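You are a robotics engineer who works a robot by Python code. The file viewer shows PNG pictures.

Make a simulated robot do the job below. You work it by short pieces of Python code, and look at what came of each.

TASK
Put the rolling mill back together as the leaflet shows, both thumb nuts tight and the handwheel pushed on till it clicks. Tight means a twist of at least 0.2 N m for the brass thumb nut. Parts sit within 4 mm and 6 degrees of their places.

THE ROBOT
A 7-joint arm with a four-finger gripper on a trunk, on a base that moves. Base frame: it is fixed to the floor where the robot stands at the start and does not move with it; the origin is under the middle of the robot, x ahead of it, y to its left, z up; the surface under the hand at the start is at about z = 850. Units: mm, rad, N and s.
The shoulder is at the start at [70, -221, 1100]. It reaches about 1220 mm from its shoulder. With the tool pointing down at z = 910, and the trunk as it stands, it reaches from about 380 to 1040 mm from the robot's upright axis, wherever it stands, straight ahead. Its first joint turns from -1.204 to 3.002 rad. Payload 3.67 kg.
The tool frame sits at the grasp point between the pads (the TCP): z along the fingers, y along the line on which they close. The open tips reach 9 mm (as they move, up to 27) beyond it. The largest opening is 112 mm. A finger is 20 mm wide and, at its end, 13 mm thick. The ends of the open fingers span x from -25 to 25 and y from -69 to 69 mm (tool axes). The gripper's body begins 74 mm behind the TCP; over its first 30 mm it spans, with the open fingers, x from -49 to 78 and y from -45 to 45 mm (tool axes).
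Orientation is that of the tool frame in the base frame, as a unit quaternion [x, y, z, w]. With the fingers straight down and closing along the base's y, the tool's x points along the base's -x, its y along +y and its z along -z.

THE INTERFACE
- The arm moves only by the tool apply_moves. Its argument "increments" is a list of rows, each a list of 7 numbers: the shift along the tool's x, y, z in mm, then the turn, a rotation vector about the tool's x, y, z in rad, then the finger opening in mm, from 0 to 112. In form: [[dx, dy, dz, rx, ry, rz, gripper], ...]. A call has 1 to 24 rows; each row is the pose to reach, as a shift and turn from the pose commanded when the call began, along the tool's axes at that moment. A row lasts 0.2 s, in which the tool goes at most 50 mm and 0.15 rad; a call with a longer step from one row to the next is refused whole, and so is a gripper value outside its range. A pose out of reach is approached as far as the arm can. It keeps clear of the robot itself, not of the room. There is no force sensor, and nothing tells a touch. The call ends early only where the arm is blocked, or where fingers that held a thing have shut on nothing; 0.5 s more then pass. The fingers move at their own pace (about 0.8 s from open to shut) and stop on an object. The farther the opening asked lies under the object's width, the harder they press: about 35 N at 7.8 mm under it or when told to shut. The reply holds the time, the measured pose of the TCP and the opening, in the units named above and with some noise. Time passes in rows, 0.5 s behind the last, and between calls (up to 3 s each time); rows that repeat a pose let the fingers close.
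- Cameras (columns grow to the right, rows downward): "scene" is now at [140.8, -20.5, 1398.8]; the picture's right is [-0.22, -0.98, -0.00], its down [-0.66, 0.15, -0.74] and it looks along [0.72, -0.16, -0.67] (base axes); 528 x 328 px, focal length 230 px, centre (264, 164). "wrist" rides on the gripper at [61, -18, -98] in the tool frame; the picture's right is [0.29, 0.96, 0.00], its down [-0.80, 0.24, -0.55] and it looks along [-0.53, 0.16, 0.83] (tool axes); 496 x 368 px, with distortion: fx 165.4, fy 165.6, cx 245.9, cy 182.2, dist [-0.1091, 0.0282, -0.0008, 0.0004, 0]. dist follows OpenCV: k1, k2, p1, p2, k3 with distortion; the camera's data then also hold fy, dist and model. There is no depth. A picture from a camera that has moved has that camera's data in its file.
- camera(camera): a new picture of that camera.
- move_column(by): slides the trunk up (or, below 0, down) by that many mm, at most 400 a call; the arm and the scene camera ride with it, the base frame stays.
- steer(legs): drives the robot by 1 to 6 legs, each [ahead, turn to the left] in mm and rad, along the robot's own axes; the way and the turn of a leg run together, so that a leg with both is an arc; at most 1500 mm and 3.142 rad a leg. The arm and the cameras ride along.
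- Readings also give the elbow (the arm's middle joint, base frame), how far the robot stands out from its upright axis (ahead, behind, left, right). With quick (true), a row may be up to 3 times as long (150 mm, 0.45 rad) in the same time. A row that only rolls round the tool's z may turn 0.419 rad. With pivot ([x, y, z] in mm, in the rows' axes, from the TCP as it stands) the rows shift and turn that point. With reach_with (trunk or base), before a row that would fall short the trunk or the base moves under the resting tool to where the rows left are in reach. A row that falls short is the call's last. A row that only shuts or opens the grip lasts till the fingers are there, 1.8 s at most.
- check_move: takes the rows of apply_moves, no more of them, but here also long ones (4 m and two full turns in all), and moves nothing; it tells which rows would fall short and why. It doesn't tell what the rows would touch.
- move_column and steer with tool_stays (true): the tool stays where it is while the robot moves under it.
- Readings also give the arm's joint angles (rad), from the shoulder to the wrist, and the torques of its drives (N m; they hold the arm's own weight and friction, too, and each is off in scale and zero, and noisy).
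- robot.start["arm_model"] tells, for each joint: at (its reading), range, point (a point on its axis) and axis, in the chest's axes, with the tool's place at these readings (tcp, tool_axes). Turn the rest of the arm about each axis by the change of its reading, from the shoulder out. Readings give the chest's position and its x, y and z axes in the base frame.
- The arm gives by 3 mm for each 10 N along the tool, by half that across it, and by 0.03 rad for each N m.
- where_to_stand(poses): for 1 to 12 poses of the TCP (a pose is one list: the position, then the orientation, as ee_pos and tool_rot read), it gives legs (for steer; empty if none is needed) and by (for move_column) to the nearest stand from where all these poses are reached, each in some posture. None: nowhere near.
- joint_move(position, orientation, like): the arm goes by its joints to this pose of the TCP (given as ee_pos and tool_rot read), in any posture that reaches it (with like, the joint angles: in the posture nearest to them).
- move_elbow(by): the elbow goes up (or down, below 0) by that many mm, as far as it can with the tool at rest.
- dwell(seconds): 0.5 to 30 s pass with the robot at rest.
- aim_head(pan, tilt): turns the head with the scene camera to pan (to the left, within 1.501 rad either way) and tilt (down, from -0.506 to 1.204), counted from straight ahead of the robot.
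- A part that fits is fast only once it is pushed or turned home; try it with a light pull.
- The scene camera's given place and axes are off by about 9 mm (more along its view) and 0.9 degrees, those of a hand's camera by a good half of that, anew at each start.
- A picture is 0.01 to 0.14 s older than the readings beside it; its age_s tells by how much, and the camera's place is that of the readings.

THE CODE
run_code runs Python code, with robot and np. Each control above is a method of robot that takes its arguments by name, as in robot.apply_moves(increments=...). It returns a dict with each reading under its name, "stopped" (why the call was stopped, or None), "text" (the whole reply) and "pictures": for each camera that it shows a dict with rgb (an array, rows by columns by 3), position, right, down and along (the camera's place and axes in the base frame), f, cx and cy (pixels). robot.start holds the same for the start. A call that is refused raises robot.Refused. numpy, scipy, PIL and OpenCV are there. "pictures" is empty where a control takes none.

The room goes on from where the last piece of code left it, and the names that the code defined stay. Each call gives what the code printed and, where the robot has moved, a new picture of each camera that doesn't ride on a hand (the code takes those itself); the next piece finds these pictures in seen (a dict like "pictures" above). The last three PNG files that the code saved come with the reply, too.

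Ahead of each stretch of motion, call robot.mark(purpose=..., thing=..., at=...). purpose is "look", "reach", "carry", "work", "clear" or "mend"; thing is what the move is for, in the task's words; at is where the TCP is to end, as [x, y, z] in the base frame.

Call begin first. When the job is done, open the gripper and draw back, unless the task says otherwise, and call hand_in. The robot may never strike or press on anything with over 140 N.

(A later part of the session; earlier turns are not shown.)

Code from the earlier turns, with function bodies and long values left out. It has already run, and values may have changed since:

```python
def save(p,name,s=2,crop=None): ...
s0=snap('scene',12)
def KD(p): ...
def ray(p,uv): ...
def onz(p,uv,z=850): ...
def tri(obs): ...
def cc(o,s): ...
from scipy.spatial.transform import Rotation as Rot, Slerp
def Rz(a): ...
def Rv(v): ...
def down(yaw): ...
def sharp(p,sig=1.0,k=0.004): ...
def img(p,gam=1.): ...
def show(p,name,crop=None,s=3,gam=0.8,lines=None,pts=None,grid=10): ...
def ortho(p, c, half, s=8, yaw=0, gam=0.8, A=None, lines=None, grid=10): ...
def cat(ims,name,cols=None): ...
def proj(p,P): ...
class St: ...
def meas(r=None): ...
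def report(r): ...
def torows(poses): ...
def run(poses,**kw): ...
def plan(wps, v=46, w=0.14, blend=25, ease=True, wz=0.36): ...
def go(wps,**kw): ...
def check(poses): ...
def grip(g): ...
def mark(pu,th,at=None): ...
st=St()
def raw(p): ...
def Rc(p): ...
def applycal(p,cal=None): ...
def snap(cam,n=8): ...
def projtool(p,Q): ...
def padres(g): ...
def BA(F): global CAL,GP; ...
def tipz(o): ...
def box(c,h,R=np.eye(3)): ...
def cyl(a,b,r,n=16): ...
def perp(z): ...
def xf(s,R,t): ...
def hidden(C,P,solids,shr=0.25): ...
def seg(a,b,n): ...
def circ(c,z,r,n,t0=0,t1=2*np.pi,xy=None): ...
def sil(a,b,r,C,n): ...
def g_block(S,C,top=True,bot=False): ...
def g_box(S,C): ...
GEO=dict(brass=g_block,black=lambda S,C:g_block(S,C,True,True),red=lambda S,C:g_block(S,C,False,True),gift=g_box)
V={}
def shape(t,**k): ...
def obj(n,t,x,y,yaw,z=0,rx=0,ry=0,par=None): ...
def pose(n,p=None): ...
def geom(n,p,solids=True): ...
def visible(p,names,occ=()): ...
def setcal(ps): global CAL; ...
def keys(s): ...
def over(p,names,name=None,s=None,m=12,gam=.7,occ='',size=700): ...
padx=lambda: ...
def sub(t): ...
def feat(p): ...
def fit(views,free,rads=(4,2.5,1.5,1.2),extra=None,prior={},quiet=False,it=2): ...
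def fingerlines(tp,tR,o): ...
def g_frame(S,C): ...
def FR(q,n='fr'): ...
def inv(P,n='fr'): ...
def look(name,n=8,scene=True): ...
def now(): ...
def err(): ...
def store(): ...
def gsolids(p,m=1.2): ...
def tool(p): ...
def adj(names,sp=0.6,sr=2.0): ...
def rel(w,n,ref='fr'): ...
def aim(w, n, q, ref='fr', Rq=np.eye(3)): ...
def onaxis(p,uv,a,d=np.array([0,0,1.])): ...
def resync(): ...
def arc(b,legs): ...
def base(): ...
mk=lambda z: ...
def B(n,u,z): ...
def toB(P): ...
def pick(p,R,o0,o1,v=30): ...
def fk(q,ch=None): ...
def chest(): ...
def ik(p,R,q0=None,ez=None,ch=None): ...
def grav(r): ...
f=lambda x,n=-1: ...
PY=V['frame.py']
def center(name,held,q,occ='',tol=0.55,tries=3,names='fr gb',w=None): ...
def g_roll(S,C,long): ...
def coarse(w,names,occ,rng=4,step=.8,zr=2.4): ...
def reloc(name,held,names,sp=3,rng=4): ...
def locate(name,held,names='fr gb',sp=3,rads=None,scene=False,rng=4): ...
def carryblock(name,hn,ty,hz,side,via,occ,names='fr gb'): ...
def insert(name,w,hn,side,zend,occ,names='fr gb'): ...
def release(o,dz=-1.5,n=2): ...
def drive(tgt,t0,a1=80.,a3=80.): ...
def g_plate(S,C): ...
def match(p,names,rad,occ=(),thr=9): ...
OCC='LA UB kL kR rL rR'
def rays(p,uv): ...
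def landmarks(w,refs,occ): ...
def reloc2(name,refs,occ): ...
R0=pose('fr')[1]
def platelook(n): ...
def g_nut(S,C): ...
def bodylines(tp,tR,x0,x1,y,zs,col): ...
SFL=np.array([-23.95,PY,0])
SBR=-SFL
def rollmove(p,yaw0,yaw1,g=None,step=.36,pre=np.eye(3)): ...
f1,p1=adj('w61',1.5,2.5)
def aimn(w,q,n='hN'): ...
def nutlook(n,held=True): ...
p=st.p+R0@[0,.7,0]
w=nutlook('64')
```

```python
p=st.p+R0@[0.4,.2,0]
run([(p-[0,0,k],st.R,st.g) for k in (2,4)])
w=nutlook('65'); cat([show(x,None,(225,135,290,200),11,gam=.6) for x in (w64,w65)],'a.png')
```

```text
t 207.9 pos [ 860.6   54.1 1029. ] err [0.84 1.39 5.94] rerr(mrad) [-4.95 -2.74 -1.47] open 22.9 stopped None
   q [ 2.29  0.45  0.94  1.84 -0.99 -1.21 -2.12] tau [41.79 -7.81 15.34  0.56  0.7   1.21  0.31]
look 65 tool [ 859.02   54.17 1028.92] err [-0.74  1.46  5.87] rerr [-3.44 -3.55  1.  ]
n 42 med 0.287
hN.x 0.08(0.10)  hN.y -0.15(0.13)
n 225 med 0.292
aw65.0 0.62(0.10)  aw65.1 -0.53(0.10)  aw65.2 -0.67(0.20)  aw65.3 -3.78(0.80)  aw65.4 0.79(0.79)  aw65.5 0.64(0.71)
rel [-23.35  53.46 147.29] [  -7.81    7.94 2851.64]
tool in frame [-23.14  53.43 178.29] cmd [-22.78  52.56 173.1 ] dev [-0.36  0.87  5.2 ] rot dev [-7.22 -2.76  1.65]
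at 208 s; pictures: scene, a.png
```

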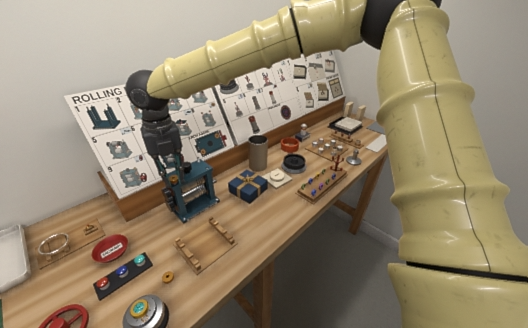

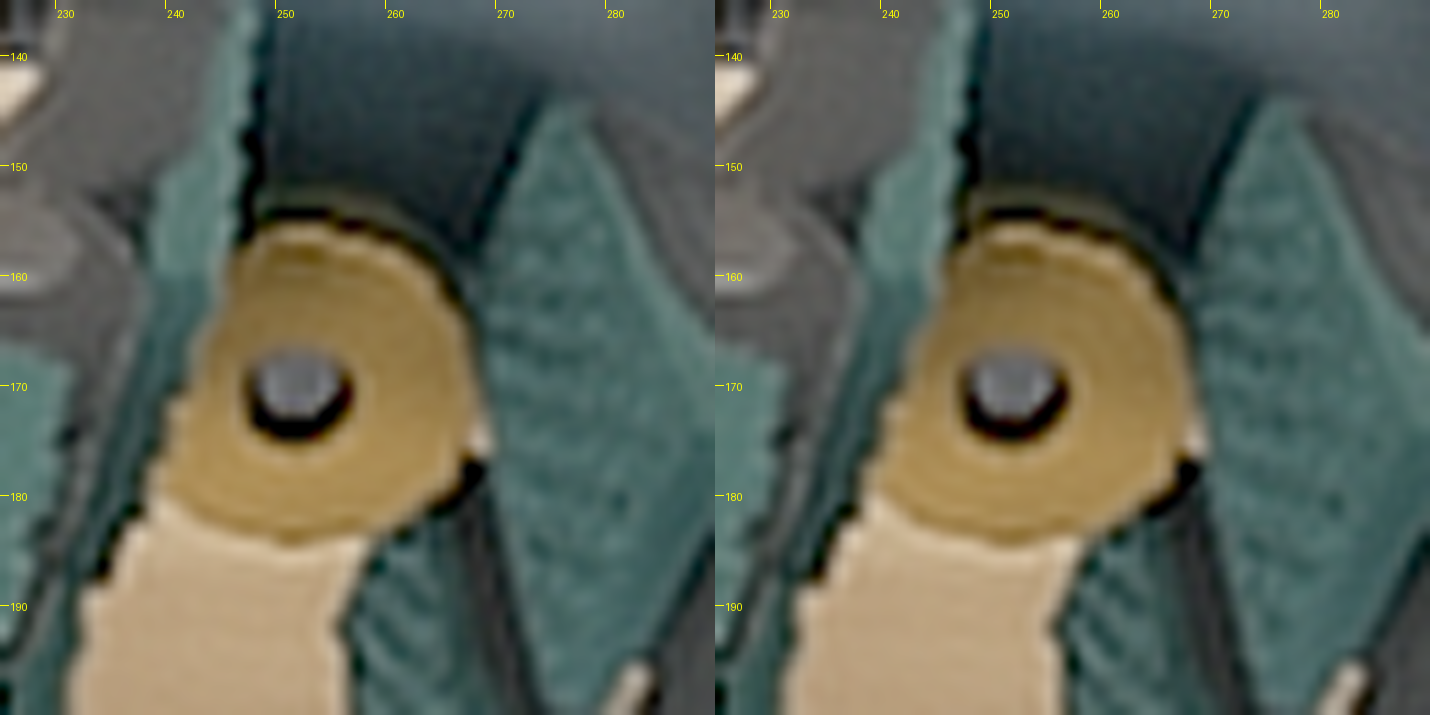

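```python
def roll(da,dz=0,g=None,step=.33,first=None):
    g=st.g if g is None else g; p=st.p+[0,0,dz] if first is None else first
    n=int(np.ceil((abs(da)-.25)/step)); a=np.sign(da)*np.r_[np.linspace(.125,abs(da)-.125,n+1),abs(da)]
    return [(p,st.R@Rz(-k),g) for k in a]
def yaw(): return np.arctan2(-st.R[1,0],-st.R[0,0])
pl=roll(-2.85,2.8); check(pl); run(pl)
w=nutlook('66'); print(st.r['elbow']); cat([show(w,None,(225,135,290,200),9,gam=.6),over(w,'hN fr TP',size=1000,occ=OCC)],'a.png')
```

```text
10 rows: every row is in reach
t 210.3 pos [ 858.2   53.7 1028.1] err [-1.56  0.99  2.24] rerr(mrad) [  1.72  -2.25 -10.72] open 22.9 stopped None
   q [ 2.62  0.05  0.41  1.84 -0.31 -0.86  0.22] tau [40.93  0.83  7.76 -4.52  0.38  0.41  0.27]
look 66 tool [ 859.67   53.29 1027.5 ] err [-0.09  0.58  1.64] rerr [ 0.71 -3.04 -9.81]
n 42 med 0.241
hN.x -0.03(0.10)  hN.y 0.04(0.13)
n 241 med 0.199
aw66.0 -1.51(0.12)  aw66.1 -0.01(0.11)  aw66.2 -0.21(0.17)  aw66.3 2.34(0.77)  aw66.4 -2.40(0.93)  aw66.5 2.47(0.84)
rel [-23.94  52.7  146.33] [ 4.38 -4.44 -7.34]
tool in frame [-24.48  52.69 177.33] cmd [-22.78  52.56 175.9 ] dev [-1.7   0.13  1.43] rot dev [ 3.06 -5.43 -7.34]
[474.4, 85.8, 1536.2]
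at 210 s; pictures: scene, a.png
```

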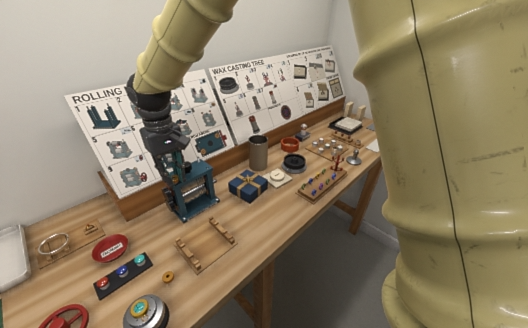

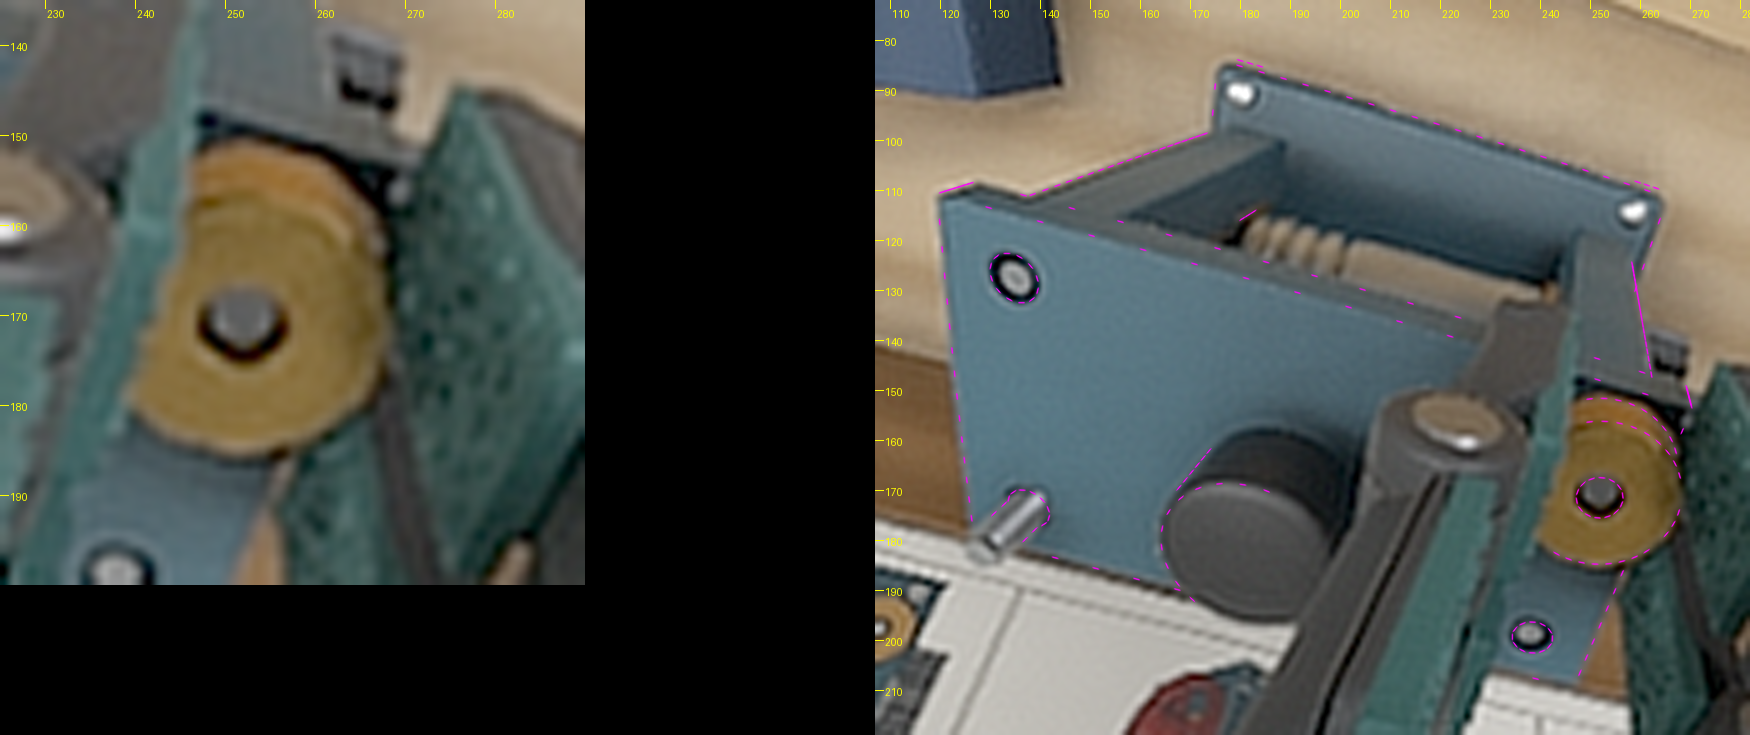

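```python
pl=roll(-2.8,first=st.p+R0@[-.7,0,-.8]); check(pl); run(pl)
w=nutlook('67'); print(st.r['elbow']); cat([show(w,None,(225,135,290,200),9,gam=.6),over(w,'hN fr TP',size=900,occ=OCC)],'a.png')
```

```text
10 rows: every row is in reach
t 212.7 pos [ 858.6   53.6 1028.2] err [-0.49  0.71  3.14] rerr(mrad) [-3.85 -4.15 -7.27] open 22.9 stopped None
   q [ 2.71 -0.25  0.16  1.84  0.21 -0.84  2.58] tau [41.25  9.19  2.3  -4.28  0.61  0.15  0.21]
look 67 tool [ 857.78   53.4  1026.19] err [-1.31  0.51  1.13] rerr [-3.8  -4.99 -7.14]
n 42 med 0.214
hN.x 0.11(0.09)  hN.y -0.21(0.13)
n 131 med 0.199
aw67.0 1.99(0.09)  aw67.1 -0.14(0.15)  aw67.2 0.35(0.32)  aw67.3 -2.61(1.34)  aw67.4 -0.62(1.02)  aw67.5 1.61(0.88)
rel [-23.12  52.92 145.57] [    8.83    -8.31 -2805.51]
tool in frame [-22.92  53.09 176.57] cmd [-23.48  52.56 175.1 ] dev [0.56 0.53 1.48] rot dev [-6.4  -5.62 -5.53]
[520.0, 232.7, 1539.6]
at 213 s; pictures: scene, a.png
```

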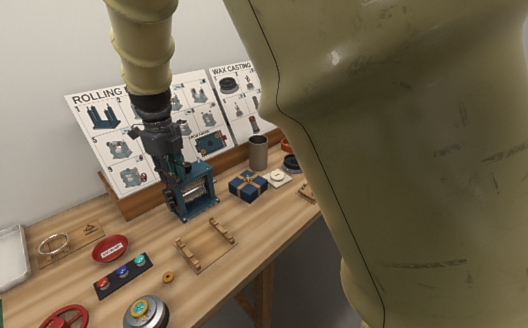

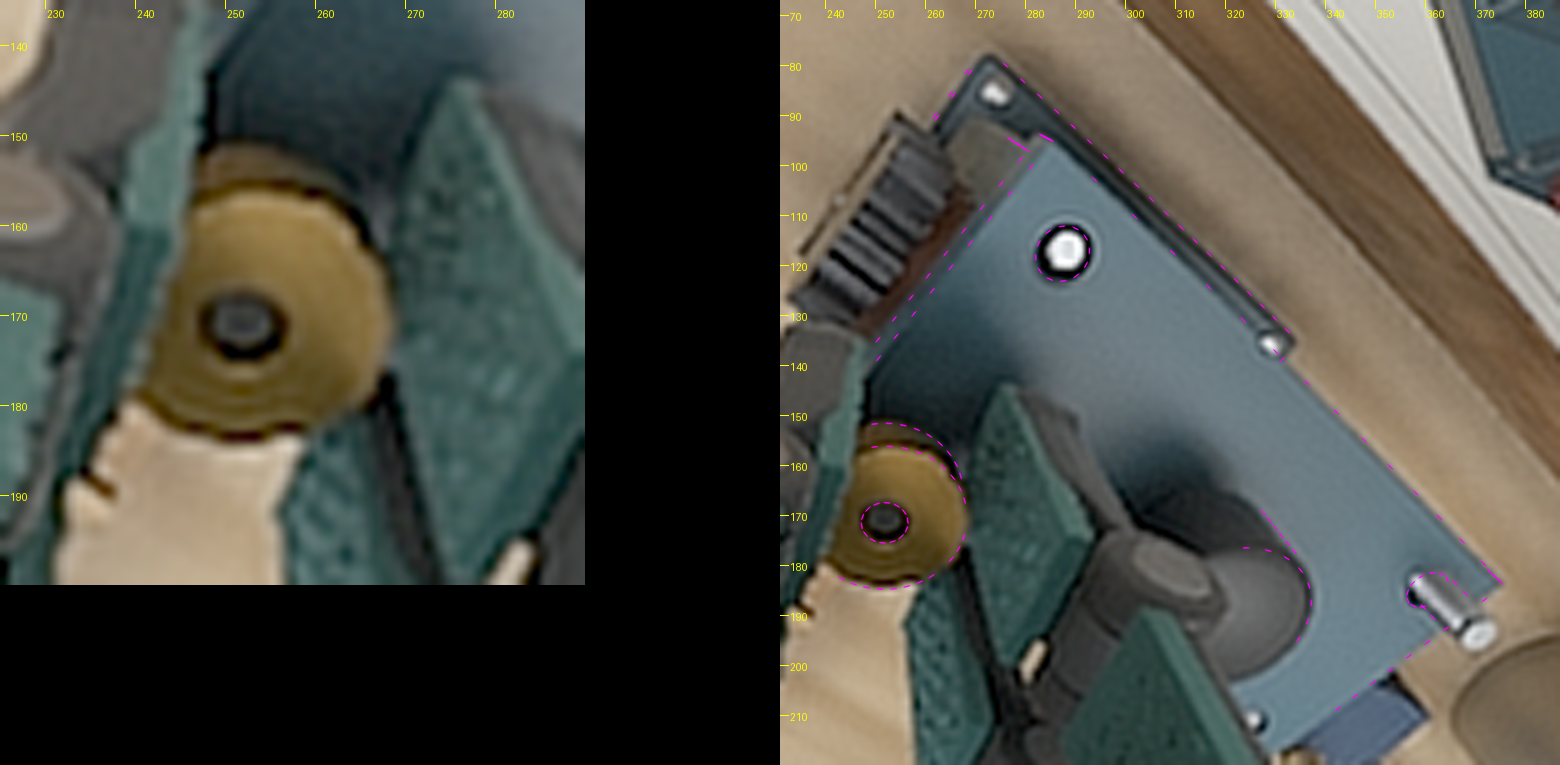

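```python
def back(da,zc):
    p=st.p.copy(); p[2]=zc
    pl=[(st.p,st.R,33)]+roll(da,g=33,step=.4,first=p); pl.append((pl[-1][0],pl[-1][1],15)); run(pl)
def fwd(da,pre=.5): run(roll(-da,dz=-(da/np.pi/2+pre),step=.36))
zc=inv(tool(w67)[0])[2]-.7+V['T.z']
back(6.0,zc); fwd(6.2)
w=nutlook('68'); zc=inv(tool(w)[0])[2]-.7+V['T.z']
assert rel(w,'hN')[0][2]>143
back(6.2,zc); fwd(6.2)
w=nutlook('69')
cat([show(x,None,(225,135,290,200),8,gam=.6) for x in (w67,w68,w69)],'a.png')
```

```text
t 217.4 pos [ 858.7   53.6 1028.2] err [-0.39  0.71  2.36] rerr(mrad) [-2.4  -3.77  3.56] open 23.8 stopped None
   q [ 2.11  0.54  1.19  1.84 -1.15 -1.38 -2.37] tau [51.98 -5.04 17.49  0.99  0.56  0.75  0.28]
t 221.6 pos [ 858.1   54.9 1024.9] err [-0.99  2.01  0.55] rerr(mrad) [-4.24 -3.74 -3.39] open 23.1 stopped None
   q [ 2.71 -0.24  0.17  1.84  0.18 -0.83  2.8 ] tau [41.48  7.22  1.67 -4.96  0.4  -0.17  0.35]
look 68 tool [ 857.72   54.21 1025.89] err [-1.36  1.32  1.54] rerr [-3.64 -2.31 -0.22]
n 42 med 0.214
hN.x 0.38(0.09)  hN.y -0.06(0.13)
n 168 med 0.173
aw68.0 2.12(0.09)  aw68.1 -0.72(0.13)  aw68.2 -0.72(0.22)  aw68.3 -3.54(0.92)  aw68.4 -0.54(0.88)  aw68.5 1.28(0.78)
rel [-23.18  53.2  144.21] [    6.3     -9.75 -2998.92]
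tool in frame [-22.91  53.33 175.21] cmd [-23.48  52.56 174.39] dev [0.57 0.77 0.82] rot dev [-7.18 -2.85  1.06]
t 226.8 pos [ 858.    54.9 1025.3] err [-1.09  2.01  0.83] rerr(mrad) [-2.4  -3.77  5.55] open 23.8 stopped None
   q [ 2.09  0.55  1.22  1.84 -1.17 -1.4  -2.36] tau [51.26 -7.61 18.4   1.24  0.43  0.93  0.3 ]
t 231.0 pos [ 859.    53.3 1023.4] err [-0.09  0.41  0.41] rerr(mrad) [-0.25 -3.99 -9.38] open 23.0 stopped None
   q [ 2.71 -0.23  0.18  1.84  0.17 -0.83  2.82] tau [41.2   8.56  2.2  -4.52  0.3  -0.39  0.25]
look 69 tool [ 857.91   53.26 1023.89] err [-1.17  0.37  0.91] rerr [-2.38 -2.06 -8.57]
n 43 med 0.207
hN.x 0.25(0.09)  hN.y -0.26(0.14)
n 170 med 0.175
aw69.0 1.91(0.10)  aw69.1 0.05(0.13)  aw69.2 -0.18(0.21)  aw69.3 -1.37(0.89)  aw69.4 -0.55(0.88)  aw69.5 2.86(0.80)
rel [-23.19  53.12 142.75] [    4.97    -4.77 -3005.7 ]
tool in frame [-22.88  53.15 173.75] cmd [-23.48  52.56 173.02] dev [0.6  0.59 0.72] rot dev [-3.74 -2.62 -5.71]
at 231 s; pictures: scene, a.png
```

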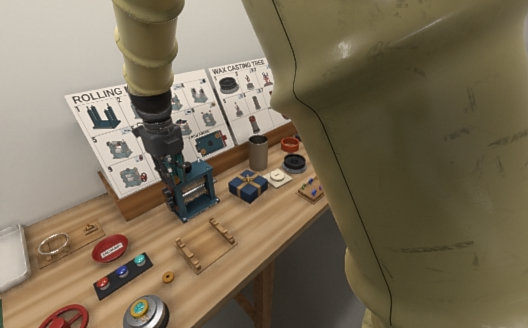

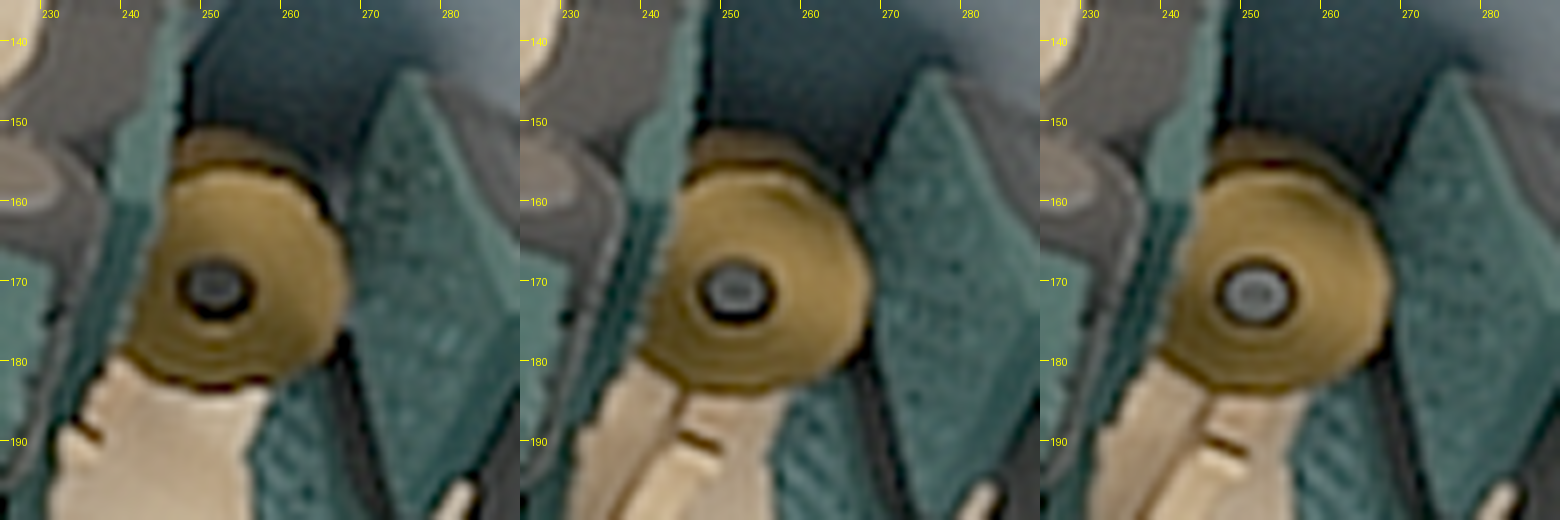

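```python
def back(da,zc,g=19):
    p=st.p.copy(); p[2]=zc
    pl=[(st.p,st.R,33)]+roll(da,g=33,step=.4,first=p); pl.append((pl[-1][0],pl[-1][1],g)); run(pl)
def fwd(da,pre=.5): run(roll(-da,dz=-(da/np.pi/2*.75+pre),step=.36))
def stroke(n,w,g=19):
    z0=inv(tool(w)[0])[2]; back(6.2,z0-.7+V['T.z'],g); fwd(6.2); w=nutlook(n); dz=z0-inv(tool(w)[0])[2]; print('>>> sank',round(dz,2),'tau7',st.r['joint torques'][6]); return w,dz
w,dz=stroke('70',w69)
if abs(st.r['joint torques'][6]-.28)<.25 and dz>1: w,dz=stroke('71',w)
cat([show(x,None,(225,135,290,200),8,gam=.6) for x in (w69,w70,w)],'a.png')
```

```text
t 235.9 pos [ 858.9   53.2 1023.3] err [-0.19  0.31  0.29] rerr(mrad) [-0.21 -1.99  3.56] open 24.2 stopped None
   q [ 2.07  0.55  1.23  1.84 -1.18 -1.41 -2.36] tau [51.27 -5.87 18.03 -0.47  0.37  0.89  0.33]
t 240.0 pos [ 858.1   52.5 1021.6] err [-0.99 -0.39 -0.17] rerr(mrad) [ 3.99 -0.25 -1.4 ] open 23.7 stopped None
   q [ 2.69 -0.2   0.2   1.84  0.13 -0.82  2.84] tau [42.51  7.9   1.28 -3.88 -0.13  0.15  0.41]
look 70 tool [ 857.64   52.66 1022.17] err [-1.45 -0.23  0.39] rerr [ 3.71 -1.5  -0.7 ]
n 42 med 0.244
hN.x 0.67(0.09)  hN.y 0.15(0.14)
n 167 med 0.197
aw70.0 2.28(0.10)  aw70.1 0.57(0.13)  aw70.2 -0.16(0.22)  aw70.3 -2.88(0.94)  aw70.4 0.30(0.90)  aw70.5 4.71(0.82)
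rel [-23.16  53.2  141.04] [    1.52     1.57 -2995.99]
tool in frame [-22.77  53.11 172.04] cmd [-23.48  52.56 171.81] dev [0.71 0.55 0.23] rot dev [ 0.83 -1.19  4.01]
>>> sank 1.71 tau7 0.41
t 245.2 pos [ 857.9   52.6 1021.6] err [-1.19 -0.29  0.3 ] rerr(mrad) [-2.61 -5.76  3.56] open 23.7 stopped None
   q [ 2.07  0.56  1.23  1.84 -1.19 -1.41 -2.36] tau [51.64 -3.85 16.67 -0.14  0.08  0.44  0.29]
t 249.4 pos [ 859.3   54.6 1019.8] err [ 0.21  1.71 -0.26] rerr(mrad) [-2.24 -3.87 -7.38] open 23.7 stopped None
   q [ 2.69 -0.18  0.21  1.84  0.09 -0.82  2.88] tau [43.79  9.18  2.69 -5.3   0.22  0.27  0.14]
look 71 tool [ 857.34   53.05 1020.37] err [-1.75  0.16  0.3 ] rerr [-3.16 -1.07 -6.45]
n 37 med 0.354
hN.x 1.80(0.12)  hN.y 0.84(0.16)
n 166 med 0.196
aw71.0 2.52(0.09)  aw71.1 0.27(0.12)  aw71.2 -0.86(0.21)  aw71.3 -1.36(0.89)  aw71.4 -1.90(0.88)  aw71.5 1.22(0.79)
rel [-23.14  53.12 138.55] [    5.71    -5.8  -3005.22]
tool in frame [-22.85  53.17 169.55] cmd [-23.48  52.56 170.1 ] dev [ 0.63  0.61 -0.55] rot dev [-4.52 -2.97 -5.23]
>>> sank 2.49 tau7 0.14
at 249 s; pictures: scene, a.png
```

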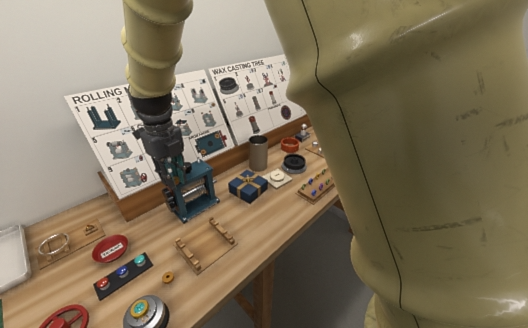

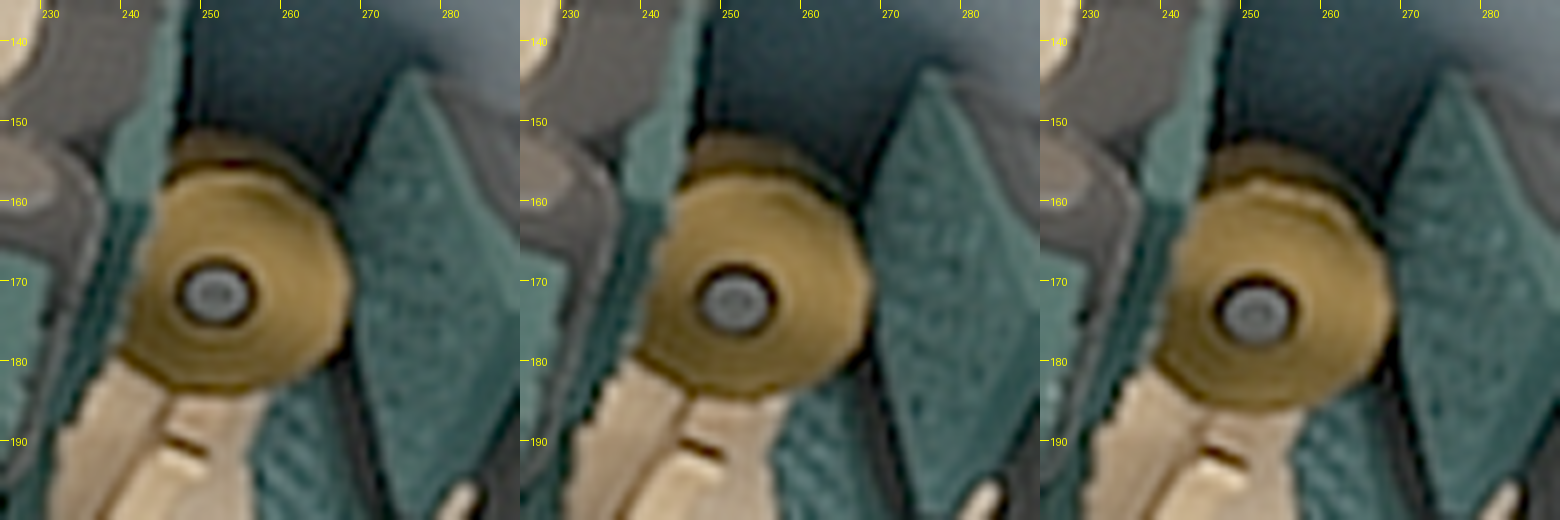

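```python
def g_tip(S,C): return circ((0,0,0),(0,0,1.),2.9,20),[]
GEO['tip']=g_tip
def g_ntop(S,C): return circ((0,0,0),(0,0,1.),13.3,60),[]
GEO['ntop']=g_ntop
def nuth(w,S=SFL,z=154):
    obj('tp','tip',S[0],S[1],0,z=154,par='fr'); fit([(w,'tp')],'tp:x,y',rads=(1.2,1),quiet=True)
    obj('nt','ntop',V['tp.x'],V['tp.y'],0,z=z,par='fr'); fit([(w,'nt')],'nt:z',rads=(1.5,1.2),quiet=True)
    return round(V['tp.x'],2),round(V['tp.y'],2),round(V['nt.z'],2)
for x,z in ((w65,160),(w66,159),(w67,158),(w68,157),(w69,155.5),(w70,154.5),(w71,154)): print(nuth(x,z=z))
cat([show(x,None,(232,148,274,190),12,gam=.7) for x in (w66,w67,w68,w69,w70,w71)],'a.png',3)
s=snap('scene',6); applycal(s); show(s,'b.png',(150,155,220,215),14,lines=[(FR(SFL+[-13,0,139]),FR(SFL+[13,0,139]))])
```

```text
(np.float64(-25.23), np.float64(53.22), np.float64(158.92))
(np.float64(-22.53), np.float64(53.25), np.float64(157.04))
(np.float64(-24.11), np.float64(51.99), np.float64(155.37))
(np.float64(-24.18), np.float64(52.53), np.float64(154.8))
(np.float64(-24.25), np.float64(52.49), np.float64(153.37))
(np.float64(-24.18), np.float64(52.57), np.float64(152.27))
(np.float64(-24.05), np.float64(52.64), np.float64(152.43))
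at 249 s; pictures: a.png, b.png
```

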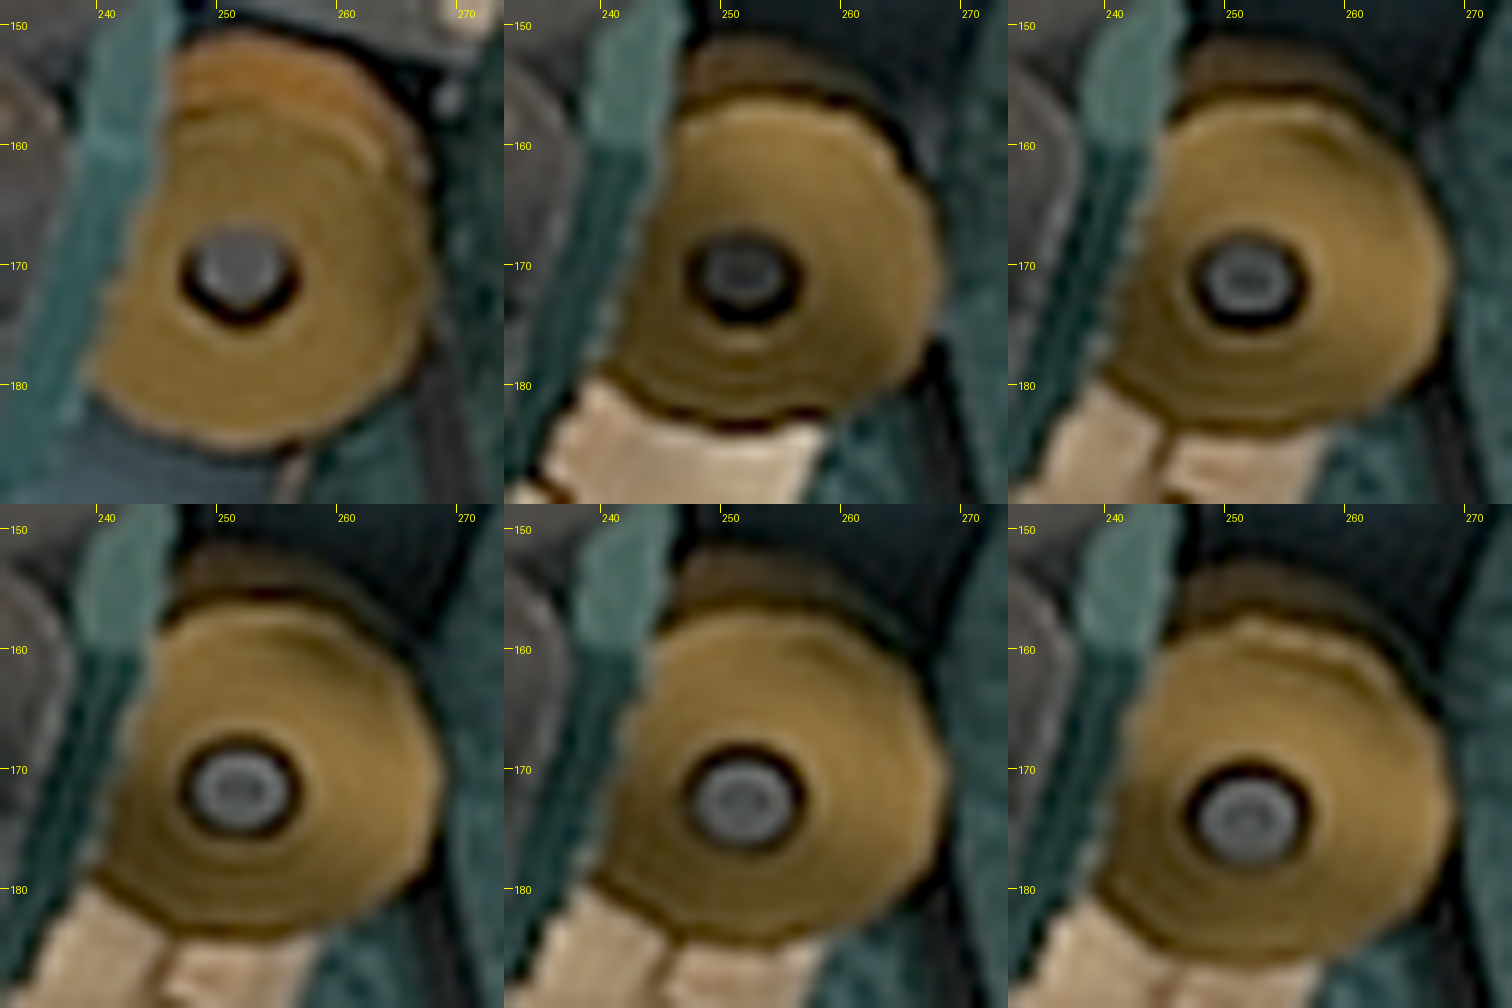

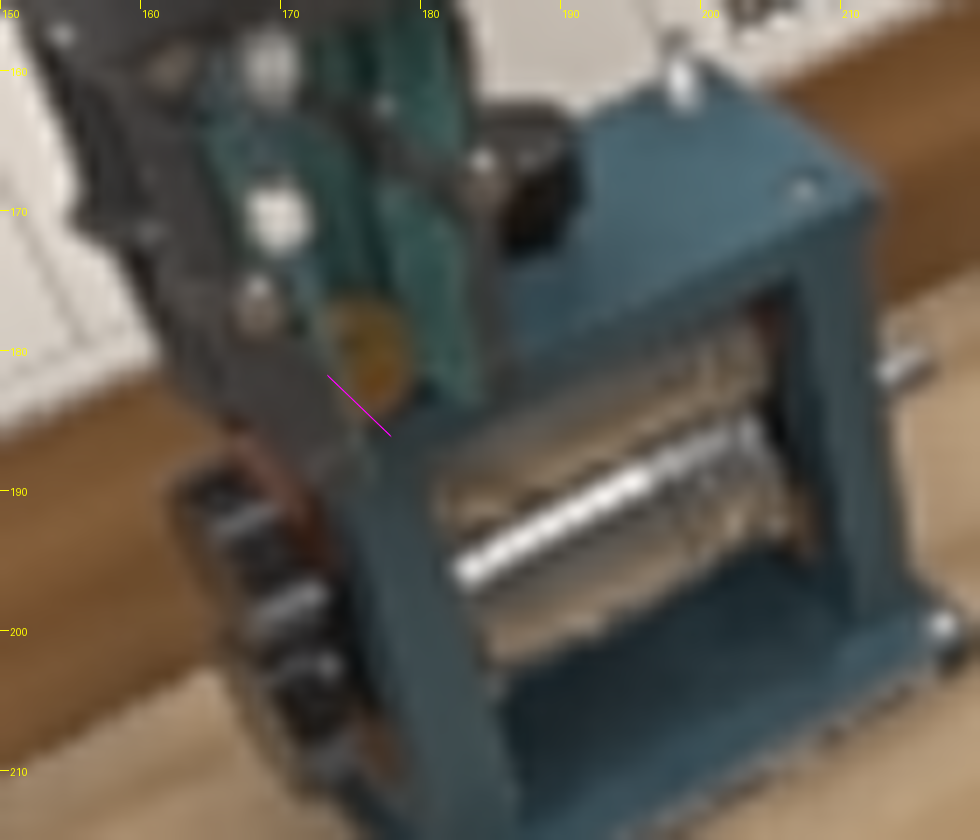

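```python
import inspect
w=look('72')
show(w72,'a.png',(130,60,400,300),4); show(s72,'b.png',None,2)
print(st.p,st.g)
```

```text
look 72 tool [ 857.34   53.05 1020.37] err [-1.75  0.16  0.3 ] rerr [-3.16 -1.07 -6.45]
[ 859.09   52.89 1020.06] 19
at 249 s; pictures: a.png, b.png
```

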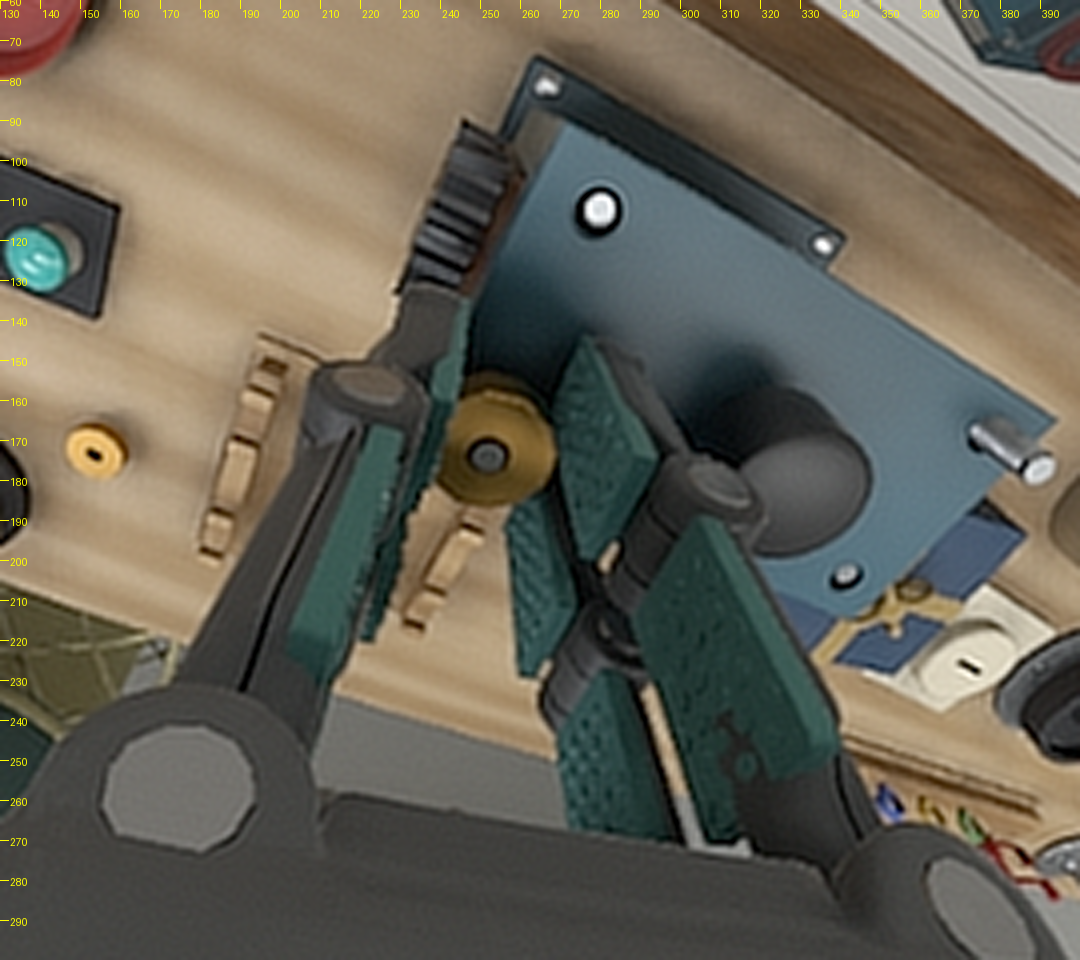

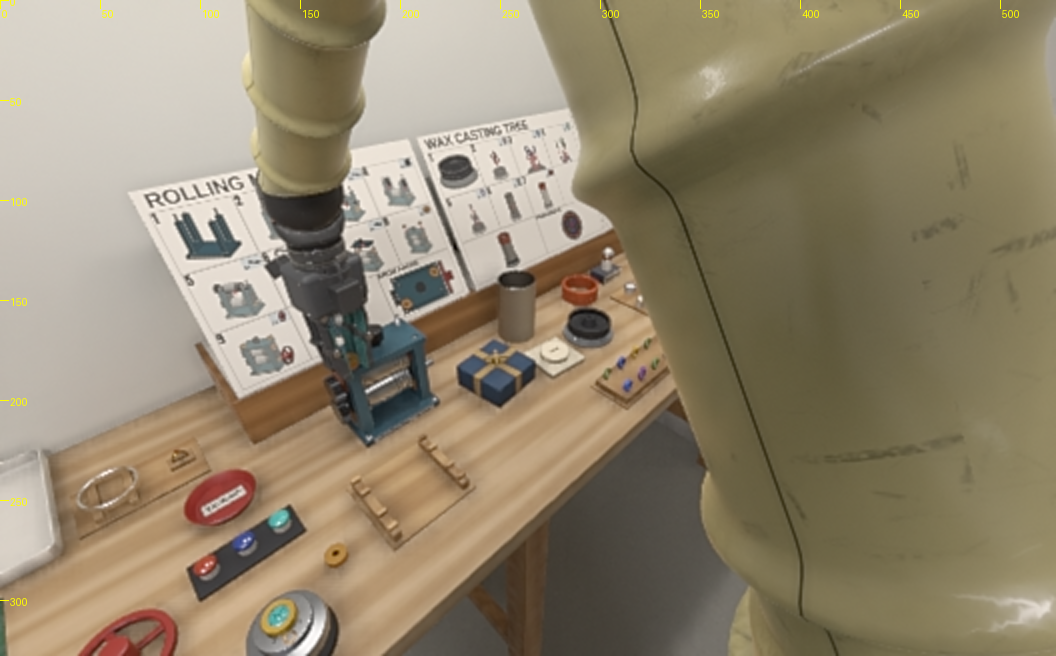

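```python
def tq(n=30):
    T=[];Y=[];Q=[];O=[]
    for i in range(n):
        r=robot.camera(camera='wrist'); T.append(r['joint torques']); Q.append(r['joint angles'][6]); O.append(r['opening'])
        Y.append(Rot.from_matrix(Rot.from_quat(r['tool_rot']).as_matrix()@st.R.T).as_rotvec())
    T=np.array(T);Y=1000*np.array(Y)
    print('tau',T.mean(0).round(2),'sd7',T[:,6].std().round(3),'rotdev',Y.mean(0).round(1),'sd',Y[:,2].std().round(1),'q7',np.mean(Q).round(4),'open',np.mean(O).round(2),'clock',r['clock'])
    return T.mean(0),Y.mean(0)
tq();
```

```text
Traceback (most recent call last):
  File "code89", line 9, in <module>
    tq();
    ~~^^
  File "code89", line 4, in tq
    r=robot.camera(camera='wrist'); T.append(r['joint torques']); Q.append(r['joint angles'][6]); O.append(r['opening'])
                                             ~^^^^^^^^^^^^^^^^^
KeyError: 'joint torques'
at 249 s; pictures: none, as the robot has not moved
```

```python
r=robot.camera(camera='wrist'); print(r['text']); print(r.keys())
r=robot.check_move(increments=[[0,0,0,0,0,0,19]]); print(r['text'])
```

```text
taken
dict_keys(['stopped', 'text', 'taken', 'pictures'])
every row is in reach
at 249 s; pictures: scene
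```

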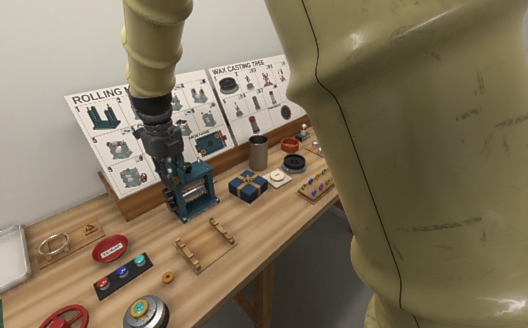

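```python
wa=look('72',n=30,scene=False)
mark('work','brass thumb nut',st.p)
r=run([(st.p,st.R,10),(st.p,st.R@Rz(.07),10),(st.p,st.R@Rz(.14),10)])
print(st.r['text'])
print(1000*Rot.from_matrix(Rot.from_quat(st.r['tool_rot']).as_matrix()@st.R.T).as_rotvec())
wb=look('73',n=30,scene=False)
show(wa,'a.png',(220,140,290,200),14); show(wb,'b.png',(220,140,290,200),14)
```

```text
look 72 tool [ 857.34   53.05 1020.37] err [-1.75  0.16  0.3 ] rerr [-3.16 -1.07 -6.45]
t 250.6 pos [ 859.2   54.5 1019.4] err [ 0.11  1.61 -0.66] rerr(mrad) [-1.98  0.26  4.08] open 22.6 stopped None
   q [ 2.69 -0.21  0.19  1.84  0.15 -0.82  2.96] tau [44.87  8.74  1.63 -6.15  0.15  0.02  0.32]
clock: 250.6
ee_pos: [859.2, 54.5, 1019.4]
tool_rot: [0.992, -0.13, 0.0, 0.001]
opening: 22.6
joint angles: [2.695, -0.215, 0.188, 1.843, 0.147, -0.82, 2.962]
joint torques: [44.87, 8.74, 1.63, -6.15, 0.15, 0.02, 0.32]
elbow: [516.5, 211.9, 1541.7]
joints allow a turn about the tool's z of: [0.0, -6.283]
trunk travel left (down, up): [-548.0, 292.0]
robot x, y, heading: [313.0, 479.2, -0.603]
stands out: [769.0, 280.0, 300.0, 301.0]
chest position: [311.5, 478.6, 1100.0]
chest axes: [[0.8227, -0.5684, -0.0006], [0.5684, 0.8227, 0.0002], [0.0004, -0.0005, 1.0]]
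head pan, tilt: [-0.45, 0.618]
[-1.98  0.26  4.08]
look 73 tool [ 858.     53.17 1019.04] err [-1.09  0.28 -1.03] rerr [-0.49  0.56  6.72]
at 251 s; pictures: scene, a.png, b.png
```

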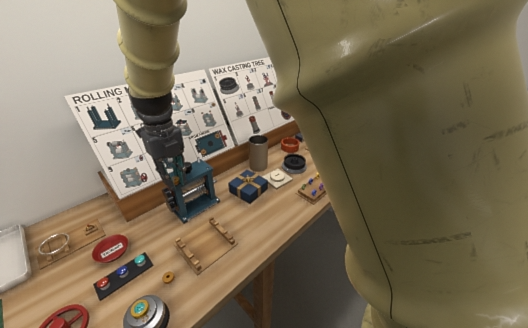

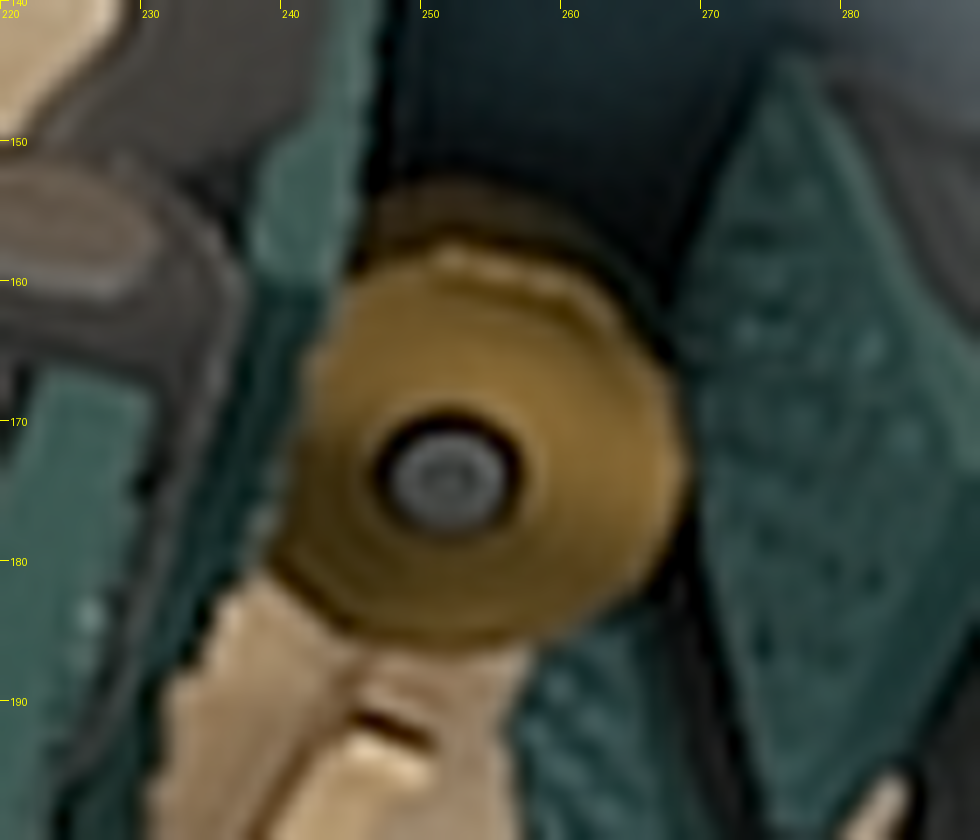

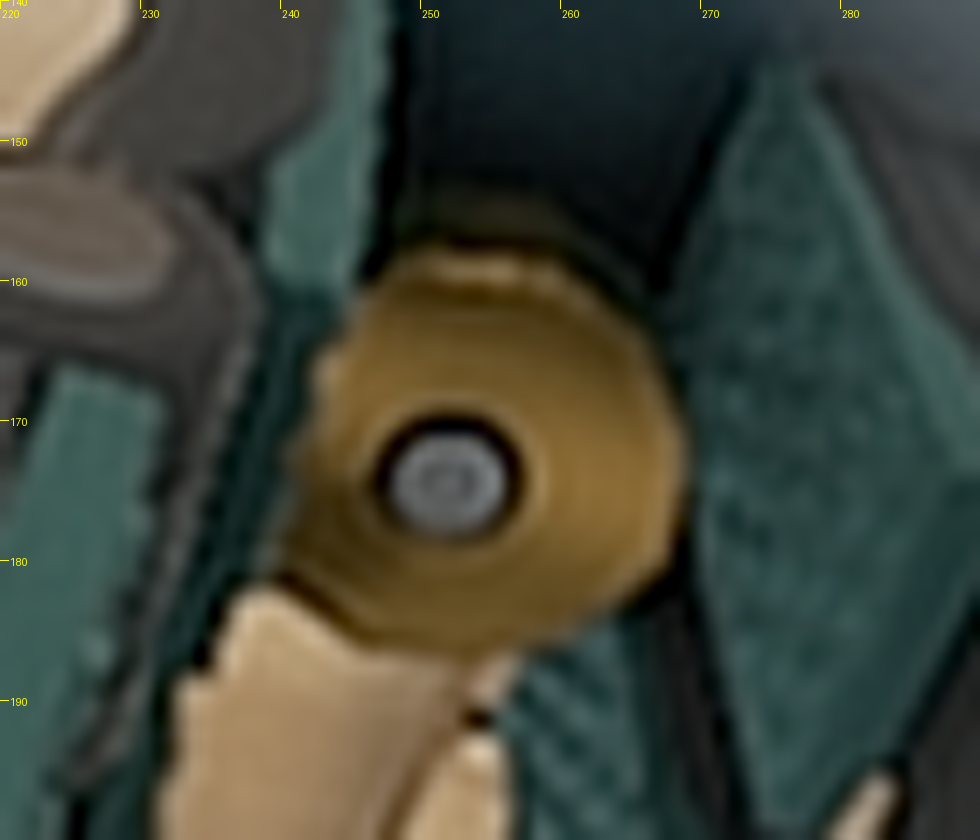

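```python
show(s0,'a.png',(150,0,420,170),4); show(s51,'b.png',(100,0,400,200),4); show(s72,'c.png',(50,40,320,240),4)
```

```text
at 251 s; pictures: a.png, b.png, c.png
```

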